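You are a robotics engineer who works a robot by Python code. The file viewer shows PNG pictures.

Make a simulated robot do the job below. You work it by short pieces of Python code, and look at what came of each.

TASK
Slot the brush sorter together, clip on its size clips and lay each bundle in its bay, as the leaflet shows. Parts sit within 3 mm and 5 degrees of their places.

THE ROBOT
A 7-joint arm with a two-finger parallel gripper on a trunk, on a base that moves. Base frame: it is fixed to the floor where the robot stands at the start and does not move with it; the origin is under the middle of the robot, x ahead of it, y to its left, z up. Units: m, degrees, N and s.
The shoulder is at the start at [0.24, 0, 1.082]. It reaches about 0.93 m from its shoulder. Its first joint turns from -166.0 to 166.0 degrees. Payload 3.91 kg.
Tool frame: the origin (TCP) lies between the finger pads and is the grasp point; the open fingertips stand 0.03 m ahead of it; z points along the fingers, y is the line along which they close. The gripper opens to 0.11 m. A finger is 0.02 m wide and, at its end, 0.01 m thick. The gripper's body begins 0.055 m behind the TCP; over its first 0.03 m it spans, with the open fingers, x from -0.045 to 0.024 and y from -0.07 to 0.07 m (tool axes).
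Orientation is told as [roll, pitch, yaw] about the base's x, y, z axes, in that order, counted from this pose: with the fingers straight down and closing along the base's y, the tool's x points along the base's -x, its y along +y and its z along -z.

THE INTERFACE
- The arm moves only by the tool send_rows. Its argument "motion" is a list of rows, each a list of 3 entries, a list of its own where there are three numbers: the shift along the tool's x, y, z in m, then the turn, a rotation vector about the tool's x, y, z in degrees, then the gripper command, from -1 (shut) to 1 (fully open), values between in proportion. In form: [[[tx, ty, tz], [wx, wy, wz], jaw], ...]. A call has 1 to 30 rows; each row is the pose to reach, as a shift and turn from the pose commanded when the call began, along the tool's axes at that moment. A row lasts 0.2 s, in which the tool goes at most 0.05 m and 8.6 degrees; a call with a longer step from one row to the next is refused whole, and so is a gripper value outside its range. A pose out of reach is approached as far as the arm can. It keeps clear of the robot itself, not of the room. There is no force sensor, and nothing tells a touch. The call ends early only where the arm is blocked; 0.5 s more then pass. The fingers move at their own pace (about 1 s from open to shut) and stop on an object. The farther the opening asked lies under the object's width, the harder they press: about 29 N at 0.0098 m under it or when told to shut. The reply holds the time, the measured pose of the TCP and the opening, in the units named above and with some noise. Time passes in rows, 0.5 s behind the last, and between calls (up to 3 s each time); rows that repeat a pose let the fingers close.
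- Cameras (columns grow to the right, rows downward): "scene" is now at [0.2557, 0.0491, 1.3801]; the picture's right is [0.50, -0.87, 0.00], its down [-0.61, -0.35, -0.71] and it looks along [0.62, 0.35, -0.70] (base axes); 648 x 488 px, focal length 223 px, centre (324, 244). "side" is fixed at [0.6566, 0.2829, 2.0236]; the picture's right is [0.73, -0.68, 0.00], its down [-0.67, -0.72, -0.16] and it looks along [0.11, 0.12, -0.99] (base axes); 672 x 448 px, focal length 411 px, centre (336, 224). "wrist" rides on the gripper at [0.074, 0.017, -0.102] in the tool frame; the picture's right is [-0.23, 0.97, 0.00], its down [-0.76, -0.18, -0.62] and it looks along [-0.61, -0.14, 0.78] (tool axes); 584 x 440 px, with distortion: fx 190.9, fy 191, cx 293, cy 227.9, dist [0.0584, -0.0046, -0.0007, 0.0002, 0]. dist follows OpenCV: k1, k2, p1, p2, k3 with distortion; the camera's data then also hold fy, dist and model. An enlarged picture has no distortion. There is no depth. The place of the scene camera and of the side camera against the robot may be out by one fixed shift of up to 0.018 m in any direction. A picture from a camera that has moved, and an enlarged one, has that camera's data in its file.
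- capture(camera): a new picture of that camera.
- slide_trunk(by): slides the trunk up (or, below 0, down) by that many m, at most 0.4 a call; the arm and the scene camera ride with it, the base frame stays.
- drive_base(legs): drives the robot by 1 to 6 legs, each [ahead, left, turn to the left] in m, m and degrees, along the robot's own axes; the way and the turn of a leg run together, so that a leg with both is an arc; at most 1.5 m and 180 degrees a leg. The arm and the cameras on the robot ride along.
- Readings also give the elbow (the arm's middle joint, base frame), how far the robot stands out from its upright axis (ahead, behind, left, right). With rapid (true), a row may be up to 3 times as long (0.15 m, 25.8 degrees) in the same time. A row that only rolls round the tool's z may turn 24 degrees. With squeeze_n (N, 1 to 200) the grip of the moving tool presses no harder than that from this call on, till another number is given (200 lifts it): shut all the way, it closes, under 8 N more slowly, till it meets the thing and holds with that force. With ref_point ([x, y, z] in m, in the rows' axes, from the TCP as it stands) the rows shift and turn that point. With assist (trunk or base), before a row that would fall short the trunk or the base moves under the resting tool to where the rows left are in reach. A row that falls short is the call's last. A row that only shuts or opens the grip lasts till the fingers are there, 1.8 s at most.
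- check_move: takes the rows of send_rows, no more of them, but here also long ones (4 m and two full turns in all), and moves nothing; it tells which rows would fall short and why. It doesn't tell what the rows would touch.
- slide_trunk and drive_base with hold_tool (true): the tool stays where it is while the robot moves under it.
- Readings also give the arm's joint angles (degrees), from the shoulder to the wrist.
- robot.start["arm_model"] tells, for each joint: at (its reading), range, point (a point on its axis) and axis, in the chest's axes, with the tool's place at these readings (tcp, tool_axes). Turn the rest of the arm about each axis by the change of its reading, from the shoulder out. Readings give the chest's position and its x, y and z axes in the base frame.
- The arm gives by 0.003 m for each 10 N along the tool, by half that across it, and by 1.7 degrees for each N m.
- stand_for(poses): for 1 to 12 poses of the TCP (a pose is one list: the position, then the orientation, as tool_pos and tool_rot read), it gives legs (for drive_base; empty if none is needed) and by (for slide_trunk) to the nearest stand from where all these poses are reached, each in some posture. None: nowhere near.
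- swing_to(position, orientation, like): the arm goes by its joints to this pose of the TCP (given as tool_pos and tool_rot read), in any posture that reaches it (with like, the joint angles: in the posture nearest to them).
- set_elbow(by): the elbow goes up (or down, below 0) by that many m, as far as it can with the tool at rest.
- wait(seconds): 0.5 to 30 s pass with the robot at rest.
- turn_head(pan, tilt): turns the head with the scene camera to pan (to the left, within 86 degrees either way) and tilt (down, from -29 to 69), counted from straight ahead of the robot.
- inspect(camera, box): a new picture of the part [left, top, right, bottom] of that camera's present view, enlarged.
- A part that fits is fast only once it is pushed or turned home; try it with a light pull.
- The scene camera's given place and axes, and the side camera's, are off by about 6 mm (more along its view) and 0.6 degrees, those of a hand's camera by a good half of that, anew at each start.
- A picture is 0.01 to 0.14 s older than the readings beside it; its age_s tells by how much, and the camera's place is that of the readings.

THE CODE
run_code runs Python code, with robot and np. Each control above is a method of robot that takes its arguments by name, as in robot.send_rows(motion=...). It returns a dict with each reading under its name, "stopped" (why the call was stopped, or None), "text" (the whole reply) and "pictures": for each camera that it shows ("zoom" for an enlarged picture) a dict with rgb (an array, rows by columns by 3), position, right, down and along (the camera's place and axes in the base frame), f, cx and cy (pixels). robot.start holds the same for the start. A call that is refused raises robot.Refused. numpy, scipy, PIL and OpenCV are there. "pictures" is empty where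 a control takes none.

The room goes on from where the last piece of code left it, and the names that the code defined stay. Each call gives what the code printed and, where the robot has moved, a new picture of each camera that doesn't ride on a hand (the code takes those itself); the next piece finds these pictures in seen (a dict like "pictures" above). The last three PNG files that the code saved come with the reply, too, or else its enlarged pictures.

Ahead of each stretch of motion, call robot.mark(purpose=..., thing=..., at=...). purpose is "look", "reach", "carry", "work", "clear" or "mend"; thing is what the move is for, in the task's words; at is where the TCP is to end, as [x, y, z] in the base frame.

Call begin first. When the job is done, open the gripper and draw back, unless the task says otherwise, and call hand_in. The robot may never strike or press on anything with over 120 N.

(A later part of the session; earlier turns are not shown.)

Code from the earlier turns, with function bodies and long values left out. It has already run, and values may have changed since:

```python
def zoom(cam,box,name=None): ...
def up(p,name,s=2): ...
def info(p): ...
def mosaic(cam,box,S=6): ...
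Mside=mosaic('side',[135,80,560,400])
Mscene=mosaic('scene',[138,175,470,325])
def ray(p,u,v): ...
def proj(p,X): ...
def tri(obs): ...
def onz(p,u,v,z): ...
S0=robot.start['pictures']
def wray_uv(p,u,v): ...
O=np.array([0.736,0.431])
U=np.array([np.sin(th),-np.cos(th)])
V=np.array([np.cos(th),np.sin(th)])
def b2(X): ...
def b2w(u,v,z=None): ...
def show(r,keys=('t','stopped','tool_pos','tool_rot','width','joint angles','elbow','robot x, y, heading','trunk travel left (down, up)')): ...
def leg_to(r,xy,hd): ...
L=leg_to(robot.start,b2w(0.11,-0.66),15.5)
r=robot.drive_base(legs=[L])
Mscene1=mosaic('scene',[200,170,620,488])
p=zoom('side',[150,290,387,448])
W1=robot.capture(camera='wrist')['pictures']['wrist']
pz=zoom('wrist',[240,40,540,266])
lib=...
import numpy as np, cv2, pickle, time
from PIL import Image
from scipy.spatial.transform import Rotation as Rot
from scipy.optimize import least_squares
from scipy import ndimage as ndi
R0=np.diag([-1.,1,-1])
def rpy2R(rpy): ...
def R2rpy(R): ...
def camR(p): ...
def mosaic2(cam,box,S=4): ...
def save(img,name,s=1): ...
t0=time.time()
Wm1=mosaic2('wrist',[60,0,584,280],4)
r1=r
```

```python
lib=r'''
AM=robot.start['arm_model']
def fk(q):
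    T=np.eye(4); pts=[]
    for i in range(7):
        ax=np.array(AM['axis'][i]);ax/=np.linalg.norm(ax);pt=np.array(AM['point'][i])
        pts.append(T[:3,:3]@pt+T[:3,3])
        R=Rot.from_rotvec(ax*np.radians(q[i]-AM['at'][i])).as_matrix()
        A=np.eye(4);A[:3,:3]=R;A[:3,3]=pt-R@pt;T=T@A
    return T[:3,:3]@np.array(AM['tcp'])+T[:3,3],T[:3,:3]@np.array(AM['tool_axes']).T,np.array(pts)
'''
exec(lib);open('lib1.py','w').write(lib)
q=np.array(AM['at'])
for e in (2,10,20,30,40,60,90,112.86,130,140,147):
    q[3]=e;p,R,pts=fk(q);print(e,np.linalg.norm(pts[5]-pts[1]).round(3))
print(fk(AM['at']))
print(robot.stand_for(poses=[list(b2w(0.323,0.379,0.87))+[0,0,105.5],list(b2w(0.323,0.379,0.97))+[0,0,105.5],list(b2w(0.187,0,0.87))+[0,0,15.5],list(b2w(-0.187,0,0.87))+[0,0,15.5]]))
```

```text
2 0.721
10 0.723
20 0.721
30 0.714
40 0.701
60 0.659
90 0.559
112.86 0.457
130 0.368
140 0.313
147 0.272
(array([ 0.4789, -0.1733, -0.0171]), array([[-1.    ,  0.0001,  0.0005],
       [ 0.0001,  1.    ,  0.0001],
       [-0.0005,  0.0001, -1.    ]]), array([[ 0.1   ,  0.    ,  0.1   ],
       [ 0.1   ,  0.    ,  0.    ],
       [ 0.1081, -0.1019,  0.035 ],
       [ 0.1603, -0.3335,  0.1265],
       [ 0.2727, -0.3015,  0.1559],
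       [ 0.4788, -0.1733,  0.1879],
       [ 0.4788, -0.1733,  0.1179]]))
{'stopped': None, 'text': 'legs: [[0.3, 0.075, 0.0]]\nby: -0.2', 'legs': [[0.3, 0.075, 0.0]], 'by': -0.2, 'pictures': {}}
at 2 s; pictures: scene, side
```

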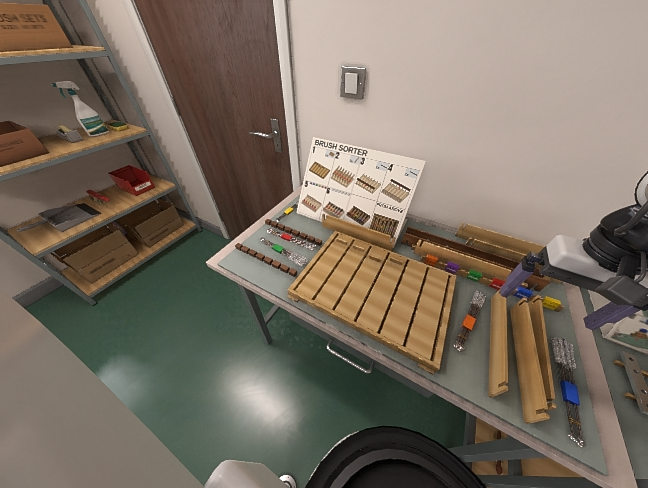

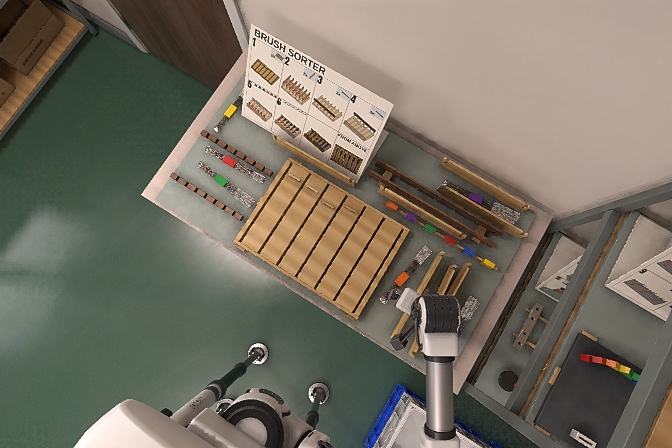

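```python
L=leg_to(r1,b2w(0.11,-0.515),15.6);print(L)
robot.mark(purpose='reach',thing='first divider',at=list(b2w(0.283,0.105,1.065)))
r=robot.drive_base(legs=[L]);show(r)
r=robot.turn_head(pan=0,tilt=55);print(r['text']);r2=r
```

```text
[0.14794696590142584, -0.002712922152615163, 0.0]
{'t': 3.6, 'stopped': None, 'tool_pos': [0.9113, 0.186, 1.0638], 'tool_rot': [-0.1, 0.0, 15.6], 'width': 0.11, 'joint angles': [85.5, 108.9, -72.9, 112.9, -65.8, 97.5, -148.1], 'elbow': [0.6479, -0.0521, 1.2064], 'robot x, y, heading': [0.2676, 0.1865, 15.3], 'trunk travel left (down, up)': [-0.597, 0.085]}
t: 5.0
tool_pos: [0.9115, 0.186, 1.0641]
tool_rot: [-0.1, 0.0, 15.6]
width: 0.11
joint angles: [85.5, 108.9, -72.9, 112.9, -65.8, 97.5, -148.1]
elbow: [0.6461, -0.0534, 1.2058]
trunk travel left (down, up): [-0.597, 0.085]
robot x, y, heading: [0.2729, 0.1883, 15.6]
stands out: [0.669, 0.34, 0.34, 0.408]
chest position: [0.4048, 0.2247, 1.0822]
chest axes: [[0.9633, 0.2684, 0.0], [-0.2684, 0.9633, 0.0], [0.0, 0.0, 1.0]]
head pan, tilt: [0.0, 55.1]
at 5 s; pictures: scene, side
```

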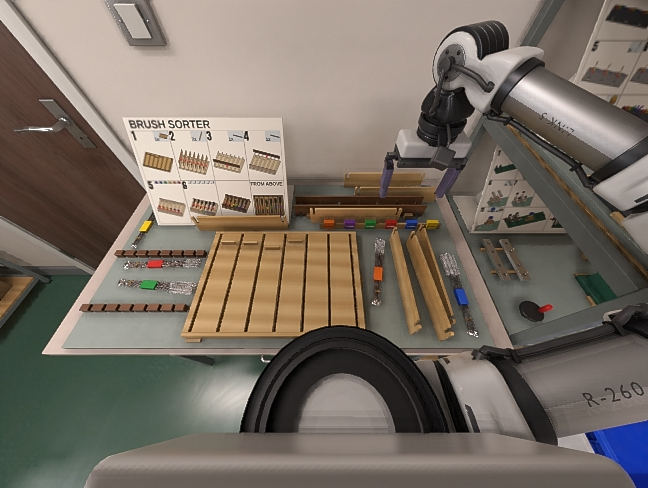

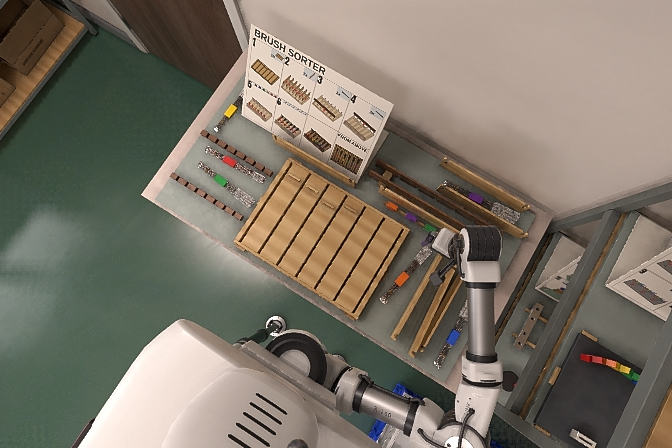

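```python
Mscene2=mosaic2('scene',[40,110,520,360],6)
Wm2=mosaic2('wrist',[60,0,584,280],4)
save(Mscene2['rgb'][:,:1500],'a.png');save(Mscene2['rgb'][:,1380:],'b.png');save(Wm2,'c.png',0.9)
```

```text
at 5 s; pictures: a.png, b.png, c.png
```

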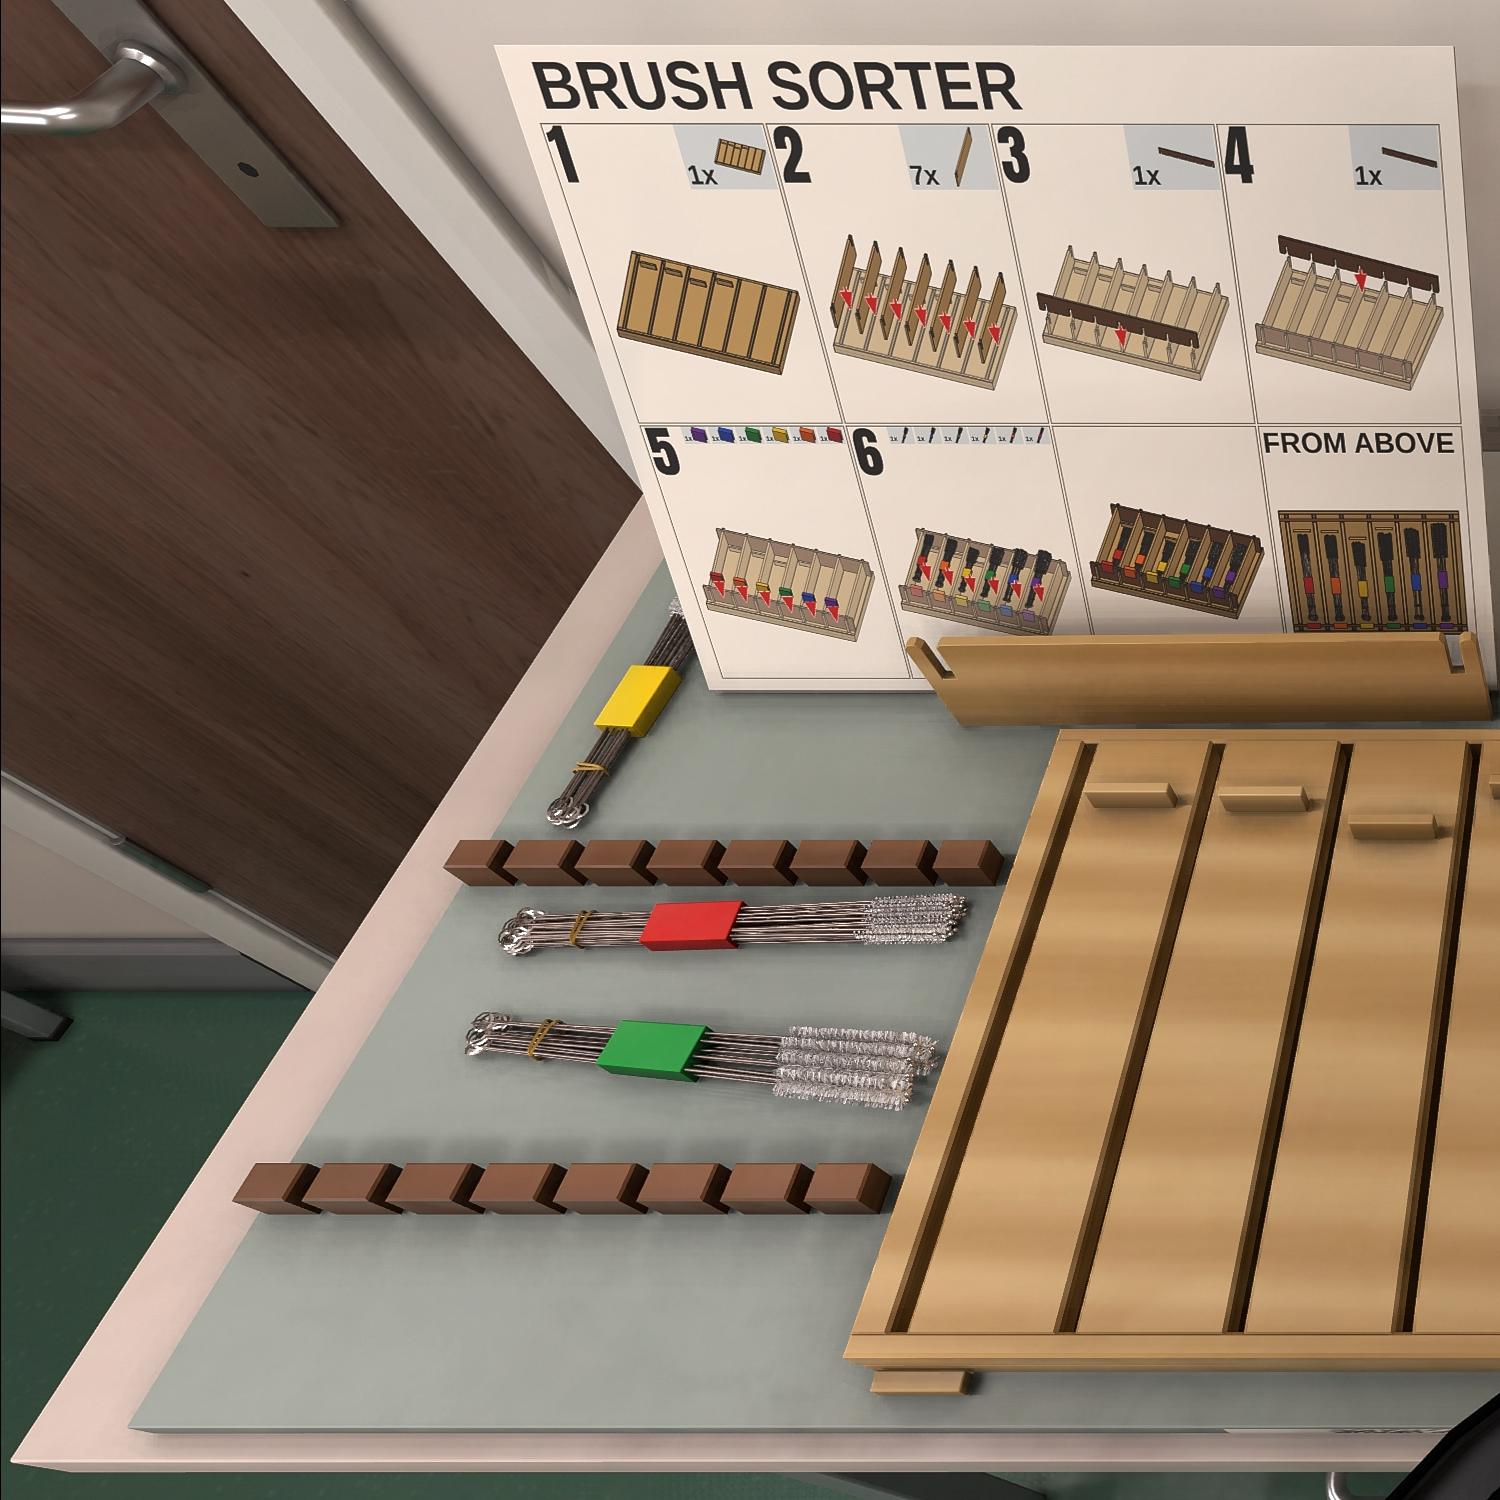

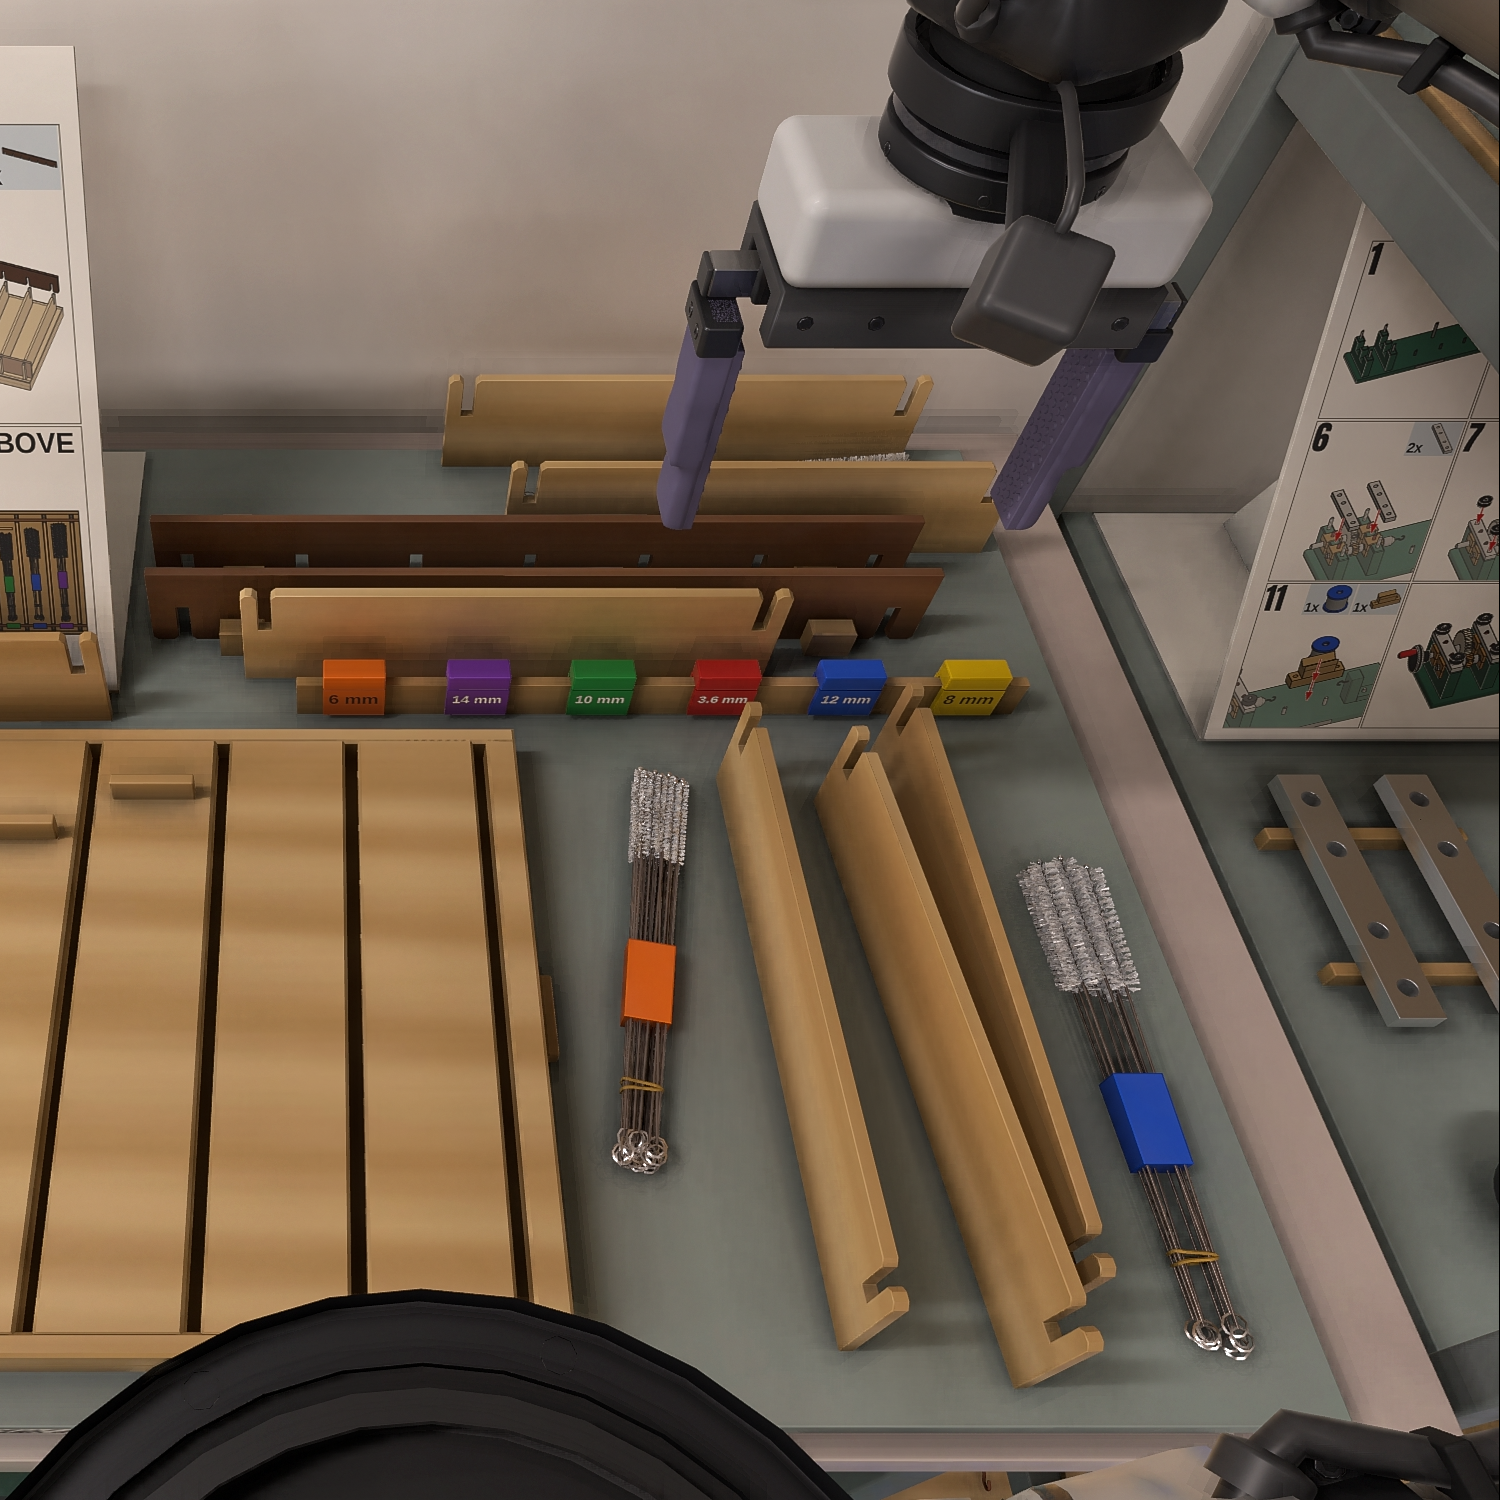

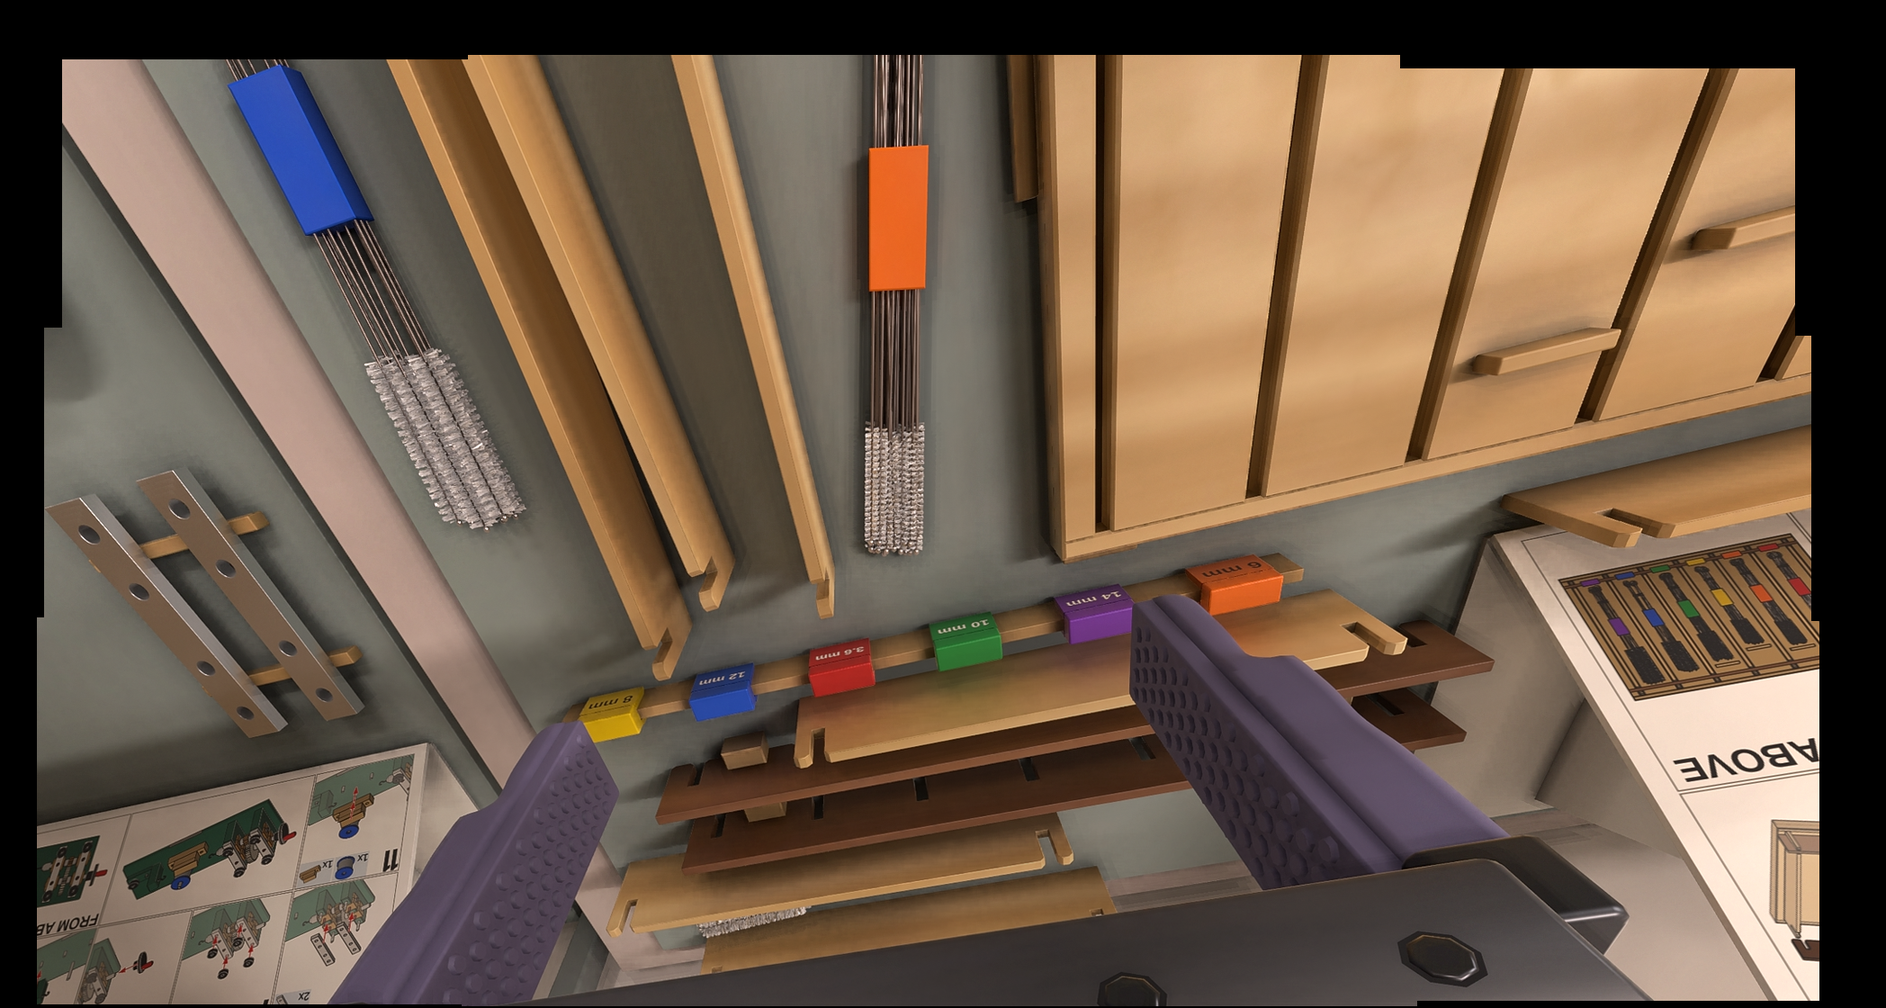

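```python
lib=r'''
def Rz(a):
    a=np.radians(a);c,s=np.cos(a),np.sin(a);return np.array([[c,-s,0],[s,c,0],[0,0,1.]])
def adj(p,d):
    """camera with an offset in its own axes: d = shift (m) + rotvec (rad)"""
    R=camR(p); q=dict(p); q['position']=p['position']+R@d[:3]; R=R@Rot.from_rotvec(d[3:]).as_matrix()
    q['right'],q['down'],q['along']=R.T; return q
def box_sil(c,R,h,campos,trim=0.002,crease=False):
    """silhouette edges of a box: list of (axis, sign vector)"""
    l=R.T@(campos-c); out=[]
    for a in range(3):
        b,d=[i for i in range(3) if i!=a]
        for sb in(-1,1):
            for sd in(-1,1):
                vb=l[b]*sb>h[b]; vd=l[d]*sd>h[d]
                if vb!=vd or (crease and vb and vd):
                    s=np.zeros(3);s[b]=sb;s[d]=sd;out.append((a,s))
    return out
def occluded(P,campos,boxes,eps=0.0012):
    occ=np.zeros(len(P),bool)
    for c,R,h in boxes:
        o=R.T@(campos-c); d=(P-campos)@R; h=np.maximum(np.asarray(h),1e-5)
        with np.errstate(divide='ignore',invalid='ignore'):
            t1=(-h-o)/d;t2=(h-o)/d
        tn=np.minimum(t1,t2).max(1);tf=np.maximum(t1,t2).min(1)
        L=np.linalg.norm(d,axis=1)
        occ|=(tn<tf)&(tn>0)&((1-tn)*L>eps)
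    return occ
def find_edge(p,P0,P1,w,step=12,pol=None,boxes=(),thr=4,along=4,chan=None):
    """edge points near the projection of P0-P1. pol: 3D direction towards the darker side"""
    img=p['rgb'];H,W=img.shape[:2]
    z0=(P0-p['position'])@p['along'];z1=(P1-p['position'])@p['along']
    if max(z0,z1)<0.03: return np.zeros((0,2))
    if z0<0.03: P0=P0+(P1-P0)*(0.03-z0)/(z1-z0)
    elif z1<0.03: P1=P1+(P0-P1)*(0.03-z1)/(z0-z1)
    a,b=proj(p,P0),proj(p,P1);L=np.linalg.norm(b-a)
    if L<4: return np.zeros((0,2))
    n=int(min(max(2,L/step),120));t=(np.arange(n)+.5)/n
    P=P0+np.outer(t,P1-P0);c=proj(p,P);tg=(b-a)/L;nr=np.array([-tg[1],tg[0]])
    m=w+along+4
    ok=(c[:,0]>m)&(c[:,0]<W-m)&(c[:,1]>m)&(c[:,1]<H-m)
    if len(boxes): ok&=~occluded(P,p['position'],boxes)
    if 'mask' in p:
        ci=np.clip(c.astype(int),0,[W-1,H-1]);ok&=p['mask'][ci[:,1],ci[:,0]]
    c=c[ok];P=P[ok]
    if not len(c): return np.zeros((0,2))
    s=np.arange(-w-2,w+2.01,0.25);al=np.linspace(-1,1,5)*min(along,L/n/2)
    G=c[:,None,None,:]+s[None,:,None,None]*nr+al[None,None,:,None]*tg-0.5
    G=G.reshape(len(c),-1,2).astype(np.float32)
    pr=cv2.remap(img,G[...,0],G[...,1],cv2.INTER_LINEAR).astype(np.float32).reshape(len(c),len(s),5,3).mean(2)
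    g=ndi.gaussian_filter1d(pr,3.2,axis=1,order=1,mode='nearest')*4
    if pol is not None:
        sg=np.sign((proj(p,P[0]+pol*1e-3)-c[0])@nr); sc=-sg*(g@(np.ones(3)/3**.5 if chan is None else np.array(chan)))
    else: sc=np.linalg.norm(g,axis=2)
    sc=sc[:,7:-7];s=s[7:-7];i=sc.argmax(1);k=np.arange(len(c))
    ok=(i>0)&(i<len(s)-1)&(sc[k,i]>thr);i=np.clip(i,1,len(s)-2)
    den=sc[k,i-1]-2*sc[k,i]+sc[k,i+1];off=0.5*(sc[k,i-1]-sc[k,i+1])/np.where(np.abs(den)<1e-9,-1,den)
    return (c+np.outer(s[i]+0.25*off,nr))[ok]
def line_res(p,P0,P1,pts):
    n=np.cross(P0-p['position'],P1-p['position'])
    a,b,c=n@p['right'],n@p['down'],n@p['along']
    return (a*(pts[:,0]-p['cx'])+b*(pts[:,1]-p['cy'])+c*p['f'])/np.hypot(a,b)
def draw(p,segs,pts=(),col=(0,255,255),img=None):
    img=p['rgb'].copy() if img is None else img
    for P0,P1 in segs:
        z0=(P0-p['position'])@p['along'];z1=(P1-p['position'])@p['along']
        if max(z0,z1)<0.03: continue
        if z0<0.03: P0=P0+(P1-P0)*(0.03-z0)/(z1-z0)
        elif z1<0.03: P1=P1+(P0-P1)*(0.03-z1)/(z0-z1)
        a,b=(proj(p,P0)-.5)*16,(proj(p,P1)-.5)*16
        cv2.line(img,tuple(int(x) for x in a),tuple(int(x) for x in b),col,1,cv2.LINE_AA,4)
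    for q in pts:
        for x in q: cv2.circle(img,(int((x[0]-.5)*16),int((x[1]-.5)*16)),24,(255,0,0),-1,cv2.LINE_AA,4)
    return img
def box_edges(c,R,h):
    out=[];h=np.asarray(h)
    for a in range(3):
        b,d=[i for i in range(3) if i!=a]
        for sb in(-1,1):
            for sd in(-1,1):
                s=np.zeros(3);s[b]=sb;s[d]=sd;e=np.zeros(3);e[a]=1
                out.append((c+R@((s-e)*h),c+R@((s+e)*h)))
    return out
'''
exec(lib);open('lib2.py','w').write(lib)
IM={'side':Mside,'s0':Mscene,'s1':Mscene1,'s2':Mscene2,'w1':Wm1,'w2':Wm2}
k=2550/2212;kw=1/0.9
# hand-picked points for a first bundle adjustment
PT={
'bFL':{'side':(512*k,838*k),'s0':(522,456),'s2':(843,1357)},
'bFR':{'side':(1157*k,1246*k),'s0':(1253,603),'w1':(1043*kw,110*kw)},
'bBR':{'side':(1432*k,778*k),'s0':(1331,254),'s2':(1380+513,730),'w1':(1067*kw,809*kw),'w2':(1065*kw,561*kw)},
'bBL':{'side':(801*k,404*k),'s0':(750,166),'s2':(1060,729)},
'mFL':{'side':(104*k,622*k),'s0':(104,428),'s2':(128,1427)},
'mFR':{'side':(1615*k,1574*k),'s0':(1865,793),'w1':(272*kw,292*kw)},
'tFL':{'side':(33*k,597*k),'s0':(32,438),'s2':(9,1461)},
'tFR':{'side':(1678*k,1638*k),'s0':(1972,846),'w1':(171*kw,296*kw)},
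'leafBL':{'side':(555*k,183*k),'s0':(534,120),'s2':(709,689)},
'leafTR':{'side':(1348*k,129*k),'s2':(1454,46)},
'g4far':{'side':(1102*k,600*k),'s0':(1025,214),'s2':(1380+93,743),'w2':(1586*kw,422*kw),'w1':(1463*kw,729*kw)},
'g7far':{'side':(1396*k,777*k),'s0':(1302,258),'s2':(1380+478,743),'w2':(1104*kw,531*kw),'w1':(1098*kw,792*kw)},
'ora':{'side':(1427*k,1018*k),'s0':(1414,399),'s2':(1380+676,945),'w2':(870*kw,290*kw),'w1':(922*kw,644*kw)},
'blu':{'side':(1692*k,1317*k),'s0':(1781,542),'s2':(1380+1163,1074),'w2':(305*kw,235*kw),'w1':(505*kw,613*kw)},
'd1n':{'side':(1353*k,1348*k),'s0':(1488,582),'s2':(1380+900,1297),'w1':(718*kw,247*kw)},
'd1f':{'side':(1604*k,896*k),'s0':(1509,247),'s2':(1380+755,705),'w2':(825*kw,613*kw),'w1':(884*kw,864*kw)},
'd2n':{'side':(1447*k,1440*k),'s0':(1627,632),'s2':(1380+1094,1336),'w1':(512*kw,254*kw)},
'd2f':{'side':(1670*k,965*k),'s0':(1587,272),'s2':(1380+862,729),'w2':(708*kw,607*kw)},
'd3n':{'side':(1495*k,1410*k),'s0':(1656,594),'s2':(1380+1106,1262),'w1':(515*kw,358*kw)},
'd3f':{'side':(1746*k,955*k),'s0':(1640,254),'s2':(1380+916,688),'w2':(661*kw,675*kw)},
'd4l':{'side':(1285*k,552*k),'s0':(1157,130),'s2':(1380+248,591),'w2':(1400*kw,650*kw)},
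'd4r':{'side':(1719*k,808*k),'s0':(1558,186),'s2':(1380+786,591),'w2':(803*kw,765*kw)},
'd5l':{'side':(1602*k,544*k),'s0':(1381,86),'s2':(1380+519,462),'w2':(1067*kw,862*kw)},
'd5r':{'side':(2040*k,801*k),'s0':(1779,139),'w2':(614*kw,933*kw)},
'd6l':{'side':(1617*k,407*k),'s0':(1352,33),'s2':(1380+456,377)},
'd6r':{'side':(2054*k,659*k),'s0':(1724,78),'s2':(1380+927,377)},
'd7l':{'side':(721*k,286*k),'s0':(673,89),'s2':(914,641)},
'd7r':{'side':(1138*k,524*k),'s0':(1037,137),'s2':(1467,635)},
}
names=list(PT);cams=['side','s0','s2','w']
def camof(i,D): return adj(IM[i],D['w' if i[0]=='w' else i])
X0=np.array([tri([(IM[i],*uv) for i,uv in PT[n].items()])[0] for n in names])
def unpack(x): return {c:x[6*j:6*j+6] for j,c in enumerate(cams)},x[24:].reshape(-1,3)
def res(x):
    D,X=unpack(x);cc={i:camof(i,D) for i in IM if i!='s1'};o=[]
    for n,P in zip(names,X):
        for i,uv in PT[n].items(): o+=list((proj(cc[i],P)-uv)/1.5)
    for c in cams:
        o+=list(D[c]/(np.array([.002]*3+[.004]*3) if c=='w' else np.array([.012]*3+[.01]*3)))
    o+=list((D['s0']-D['s2'])/np.array([.006]*3+[.004]*3))
    return np.array(o)
sol=least_squares(res,np.r_[np.zeros(24),X0.ravel()],loss='soft_l1',x_scale=1e-3)
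D,X=unpack(sol.x);print(np.sqrt(np.mean(sol.fun**2)))
for c in cams: print(c,D[c][:3]*1e3,np.degrees(D[c][3:]))
PX=dict(zip(names,X))
for n in names: print(n,PX[n],b2(PX[n]),max(np.linalg.norm(proj(camof(i,D),PX[n])-uv) for i,uv in PT[n].items()).round(1))
```

```text
0.6319582984696378
side [ -4.6463 -11.0916 -14.6486] [ 0.4029 -0.5261  0.2579]
s0 [-14.2189  -7.8938 -16.6755] [-0.0684 -0.085   0.3179]
s2 [-16.2369  -7.1382 -16.6211] [-0.1694 -0.039   0.3402]
w [-0.7579 -0.4585  0.9222] [ 0.062 -0.185 -0.048]
bFL [0.5352 0.6209 0.8412] [-0.2366 -0.1428  0.8412] 1.7
bFR [0.648  0.2099 0.84  ] [ 0.1896 -0.1439  0.84  ] 2.2
bBR [0.9402 0.2912 0.839 ] [0.1893 0.1595 0.839 ] 1.2
bBL [0.8263 0.7003 0.8421] [-0.2353  0.159   0.8421] 0.7
mFL [0.4398 0.8905 0.8156] [-0.522  -0.1626  0.8156] 0.3
mFR [ 0.7096 -0.089   0.8116] [ 0.494  -0.1644  0.8116] 3.1
tFL [0.4163 0.9372 0.8041] [-0.5732 -0.1728  0.8041] 0.4
tFR [ 0.7129 -0.1397  0.8008] [ 0.5438 -0.1748  0.8008] 1.0
leafBL [0.8128 0.9138 0.8227] [-0.4447  0.203   0.8227] 1.0
leafTR [1.0748 0.5421 1.0828] [-0.0165  0.3562  1.0828] 1.0
g4far [0.8751 0.4943 0.8399] [-0.0238  0.151   0.8399] 2.1
g7far [0.926  0.3059 0.8401] [0.1714 0.1496 0.8401] 1.3
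ora [0.8439 0.1941 0.8278] [0.2572 0.0407 0.8278] 4.1
blu [ 0.8363 -0.0205  0.8268] [ 0.4619 -0.0241  0.8268] 3.6
d1n [0.6886 0.1046 0.8777] [ 0.3019 -0.1329  0.8777] 2.8
d1f [0.9548 0.1803 0.877 ] [0.3    0.1439 0.877 ] 1.7
d2n [0.6929 0.0374 0.8771] [ 0.3678 -0.1467  0.8771] 3.6
d2f [0.9543 0.1298 0.8763] [0.3486 0.1298 0.8763] 1.4
d3n [0.7215 0.0315 0.8776] [ 0.3811 -0.1208  0.8776] 3.2
d3f [0.9876 0.1057 0.8765] [0.3808 0.1555 0.8765] 1.9
d4l [0.9609 0.4373 0.879 ] [0.054  0.2185 0.879 ] 1.5
d4r [1.0346 0.1717 0.8773] [0.3297 0.2185 0.8773] 1.1
d5l [1.0939 0.3209 0.8783] [0.2018 0.3154 0.8783] 1.0
d5r [1.166  0.055  0.8762] [0.4773 0.3139 0.8762] 0.9
d6l [1.1576 0.3707 0.8778] [0.1708 0.3901 0.8778] 0.6
d6r [1.2298 0.1045 0.8774] [0.4466 0.3886 0.8774] 1.0
d7l [0.8349 0.771  0.8796] [-0.3012  0.1862  0.8796] 1.4
d7r [0.9124 0.506  0.8783] [-0.0251  0.1901  0.8783] 1.0
at 5 s; pictures: none, as the robot has not moved
```

```python
def wrist_mask(p):
    img=p['rgb'].astype(int);H,W=img.shape[:2]
    pur=(img[...,2]>img[...,1]+6)&(img[...,0]>img[...,1])&(img[...,0]<img[...,1]*1.35+5)&(img[...,2]>=img[...,0])
    pur=cv2.morphologyEx(pur.astype(np.uint8),cv2.MORPH_OPEN,np.ones((7,7)))>0
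    bad=pur|(img.sum(2)==0)
    x=(np.arange(W)-p['cx'])/p['f'];y=(np.arange(H)-p['cy'])/p['f']
    bad|=y[:,None]>0.205-0.135*x[None,:]
    return ~(cv2.dilate(bad.astype(np.uint8),np.ones((17,17)))>0)
for i in('w1','w2'): IM[i]['mask']=wrist_mask(IM[i])
m=np.ones(Mscene2['rgb'].shape[:2],np.uint8);cv2.fillPoly(m,[np.array([[1370,1500],[1500,1370],[1650,1300],[1800,1275],[1960,1300],[2250,1500]]),np.array([[2020,540],[2020,0],[2880,0],[2600,540]])],0);Mscene2['mask']=m>0
PR={}
c=np.mean([PX[n] for n in('bFL','bFR','bBR','bBL')],0)
PR.update(bx=c[0],by=c[1],bz=c[2],bh=15.5,Lu=0.2128,Lv=0.1513,pitch=0.065,gw=0.009,gl=0.1415,zm=0.8135,dl=0.140,dh=0.064,dt=0.008)
for j in range(1,8):
    a,b=[PX[n] for n in names if n.startswith('d%d'%j)]
    PR['d%dx'%j],PR['d%dy'%j]=((a+b)/2)[:2];PR['d%da'%j]=np.degrees(np.arctan2(*(b-a)[[1,0]]))
CAMS=['side','s0','s1','s2','w','w1','w2']
for cname in CAMS:
    d=D.get(cname,D['s0'] if cname=='s1' else np.zeros(6))
    for j in range(6): PR['%s_%d'%(cname,j)]=d[j]
def cd(P,c): return np.array([P['%s_%d'%(c,j)] for j in range(6)])
def cam(P,i): return adj(IM[i],cd(P,i)+(cd(P,'w') if i[0]=='w' else 0))
def bframe(P): return np.array([P['bx'],P['by'],P['bz']]),Rz(P['bh']-90)
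def divbox(P,j): return np.array([P['d%dx'%j],P['d%dy'%j],P['zm']+P['dh']/2]),Rz(P['d%da'%j]),np.array([P['dl'],P['dt']/2,P['dh']/2])
def base_segs(P):
    o,R=bframe(P);S={};w=lambda *x:o+R@np.array(x)
    for g in range(7):
        u=(g-3)*P['pitch']
        for s in(-1,1):
            S['g',g,s]=(w(u+s*P['gw']/2,-0.135,0),w(u+s*P['gw']/2,0.135,0),-s*R[:,0])
            S['ge',g,s]=(w(u-0.003,s*P['gl'],0),w(u+0.003,s*P['gl'],0),-s*R[:,1])
    for s in(-1,1):
        S['bu',s]=(w(s*P['Lu'],-0.145,0),w(s*P['Lu'],0.145,0),None)
        S['bv',s]=(w(-0.16,s*P['Lv'],0),w(0.16,s*P['Lv'],0),None)
    return S
def div_seg(box,a,s):
    c,R,h=box;s=np.array(s);e=np.zeros(3);e[a]=1
    lo,hi=s*h,s*h
    if a==0: m=0.03 if s[2]>0 else 0.004; lo=lo-e*(h[0]-m);hi=hi+e*(h[0]-m)
    elif a==2: lo=lo-e*(h[2]-0.003);hi=hi+e*(h[2]-0.006)
    else: lo=lo-e*(h[1]-0.001);hi=hi+e*(h[1]-0.001)
    return c+R@lo,c+R@hi
def getseg(P,key,cache):
    if key[0]=='d': return div_seg(divbox(P,key[1]),key[2],key[3])
    if 'b' not in cache: cache['b']=base_segs(P)
    return cache['b'][key][:2]
def other_boxes(P):
    o,R=bframe(P);w=lambda *x:o+R@np.array(x)
    return [(w(0,0,-0.0135),R,np.array([P['Lu'],P['Lv'],0.013])),(w(0.22,0.245,0.005),R,np.array([0.215,0.004,0.03])),(w(0.22,0.282,0.005),R,np.array([0.215,0.004,0.03])),(w(0.29,0.178,-0.01),R,np.array([0.19,0.009,0.018]))]
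def collect(P,w):
    obs=[]
    for i in IM:
        p=cam(P,i);bx=[divbox(P,j) for j in range(1,8)];ob=other_boxes(P);o,R=bframe(P);l=R.T@(p['position']-o)
        for key,(A,B,pol) in base_segs(P).items():
            if key[0]=='bu' and l[0]*key[1]>P['Lu']: continue
            if key[0]=='bv' and l[1]*key[1]>P['Lv']: continue
            if key[0]=='ge' and l[1]*key[2]<P['gl'] and i!='side' : continue
            pts=find_edge(p,A,B,w,step=20,pol=pol,boxes=bx)
            if len(pts): obs.append((i,key,pts))
        for j in range(1,8):
            for a,s in box_sil(*bx[j-1],p['position']):
                if a==1 and s[2]>0: continue
                A,B=div_seg(bx[j-1],a,s)
                pts=find_edge(p,A,B,w,step=20 if a==0 else 8,boxes=bx[:j-1]+bx[j:]+ob)
                if len(pts): obs.append((i,('d',j,a,tuple(s)),pts))
    return obs
def prior(P):
    o=[]
    for c in CAMS:
        if c=='w': sg=[.002]*3+[.004]*3
        elif c[0]=='w': sg=[.0002]*3+[.0007]*3
        else: sg=[.015]*3+[.01]*3
        o+=list(cd(P,c)/sg)
    for c in('s0','s1'): o+=list((cd(P,c)-cd(P,'s2'))/([.008]*3+[.003]*3))
    return np.array(o)*3
def fit(P,obs,free):
    sc=np.array([0.1 if (n=='bh' or n[-1]=='a') else 1e-3 for n in free])
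    def res(x):
        Q=dict(P);Q.update(zip(free,x*sc));cc={i:cam(Q,i) for i in IM};cache={}
        e=np.concatenate([line_res(cc[i],*getseg(Q,key,cache),pts) for i,key,pts in obs])/0.6
        e=np.sign(e)*np.sqrt(np.log1p(e*e))
        return np.r_[e,prior(Q)]
    sol=least_squares(res,np.array([P[n] for n in free])/sc,max_nfev=12,diff_step=None)
    Q=dict(P);Q.update(zip(free,sol.x*sc));return Q,sol
t0=time.time()
for w in (7,4,2.5):
    obs=collect(PR,w);PR,sol=fit(PR,obs,list(PR));print(w,len(sol.fun),np.median(np.abs(sol.fun)),time.time()-t0)
print({k:round(float(v),4) for k,v in PR.items() if '_' not in k})
for c in CAMS: print(c,cd(PR,c)[:3]*1e3,np.degrees(cd(PR,c)[3:]))
def overlay(P,i,obs):
    p=cam(P,i);return draw(p,[getseg(P,key,{}) for ii,key,pts in obs if ii==i],[pts for ii,key,pts in obs if ii==i])
save(overlay(PR,'w1',obs),'a.png',0.9);save(overlay(PR,'s2',obs)[300:,800:2700],'b.png')
```

```text
7 3779 0.3502444183611557 19.21570134162903
4 4054 0.36847827368666386 40.74937963485718
2.5 3957 0.33819956922127387 59.90257024765015
{'bx': 0.7365, 'by': 0.454, 'bz': 0.8412, 'bh': 15.5607, 'Lu': 0.2123, 'Lv': 0.1505, 'pitch': 0.0645, 'gw': 0.0085, 'gl': 0.1426, 'zm': 0.8153, 'dl': 0.141, 'dh': 0.0641, 'dt': 0.0058, 'd1x': 0.8214, 'd1y': 0.1425, 'd1a': 15.9871, 'd2x': 0.8229, 'd2y': 0.0841, 'd2a': 19.664, 'd3x': 0.8544, 'd3y': 0.0691, 'd3a': 15.6433, 'd4x': 0.9955, 'd4y': 0.3039, 'd4a': -74.466, 'd5x': 1.1275, 'd5y': 0.1883, 'd5a': -74.4923, 'd6x': 1.1912, 'd6y': 0.2379, 'd6a': -74.3644, 'd7x': 0.8704, 'd7y': 0.635, 'd7a': -73.6409}
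side [-13.3009 -11.8869  -6.739 ] [ 0.2912 -0.0946 -0.0015]
s0 [-15.5194  -8.3545 -12.6798] [-0.1246  0.0517  0.0388]
s1 [-22.49    -8.4    -19.7839] [-0.1982  0.2052 -0.2379]
s2 [-16.755   -6.2787 -13.9978] [-0.1409  0.0785  0.022 ]
w [-0.877   0.0642  1.3742] [ 0.1353 -0.1136 -0.2753]
w1 [ 0.0099 -0.0722  0.175 ] [ 0.003  -0.0171 -0.0076]
w2 [-0.0187  0.0728 -0.1613] [ 0.0012  0.0136 -0.0008]
at 5 s; pictures: a.png, b.png
```

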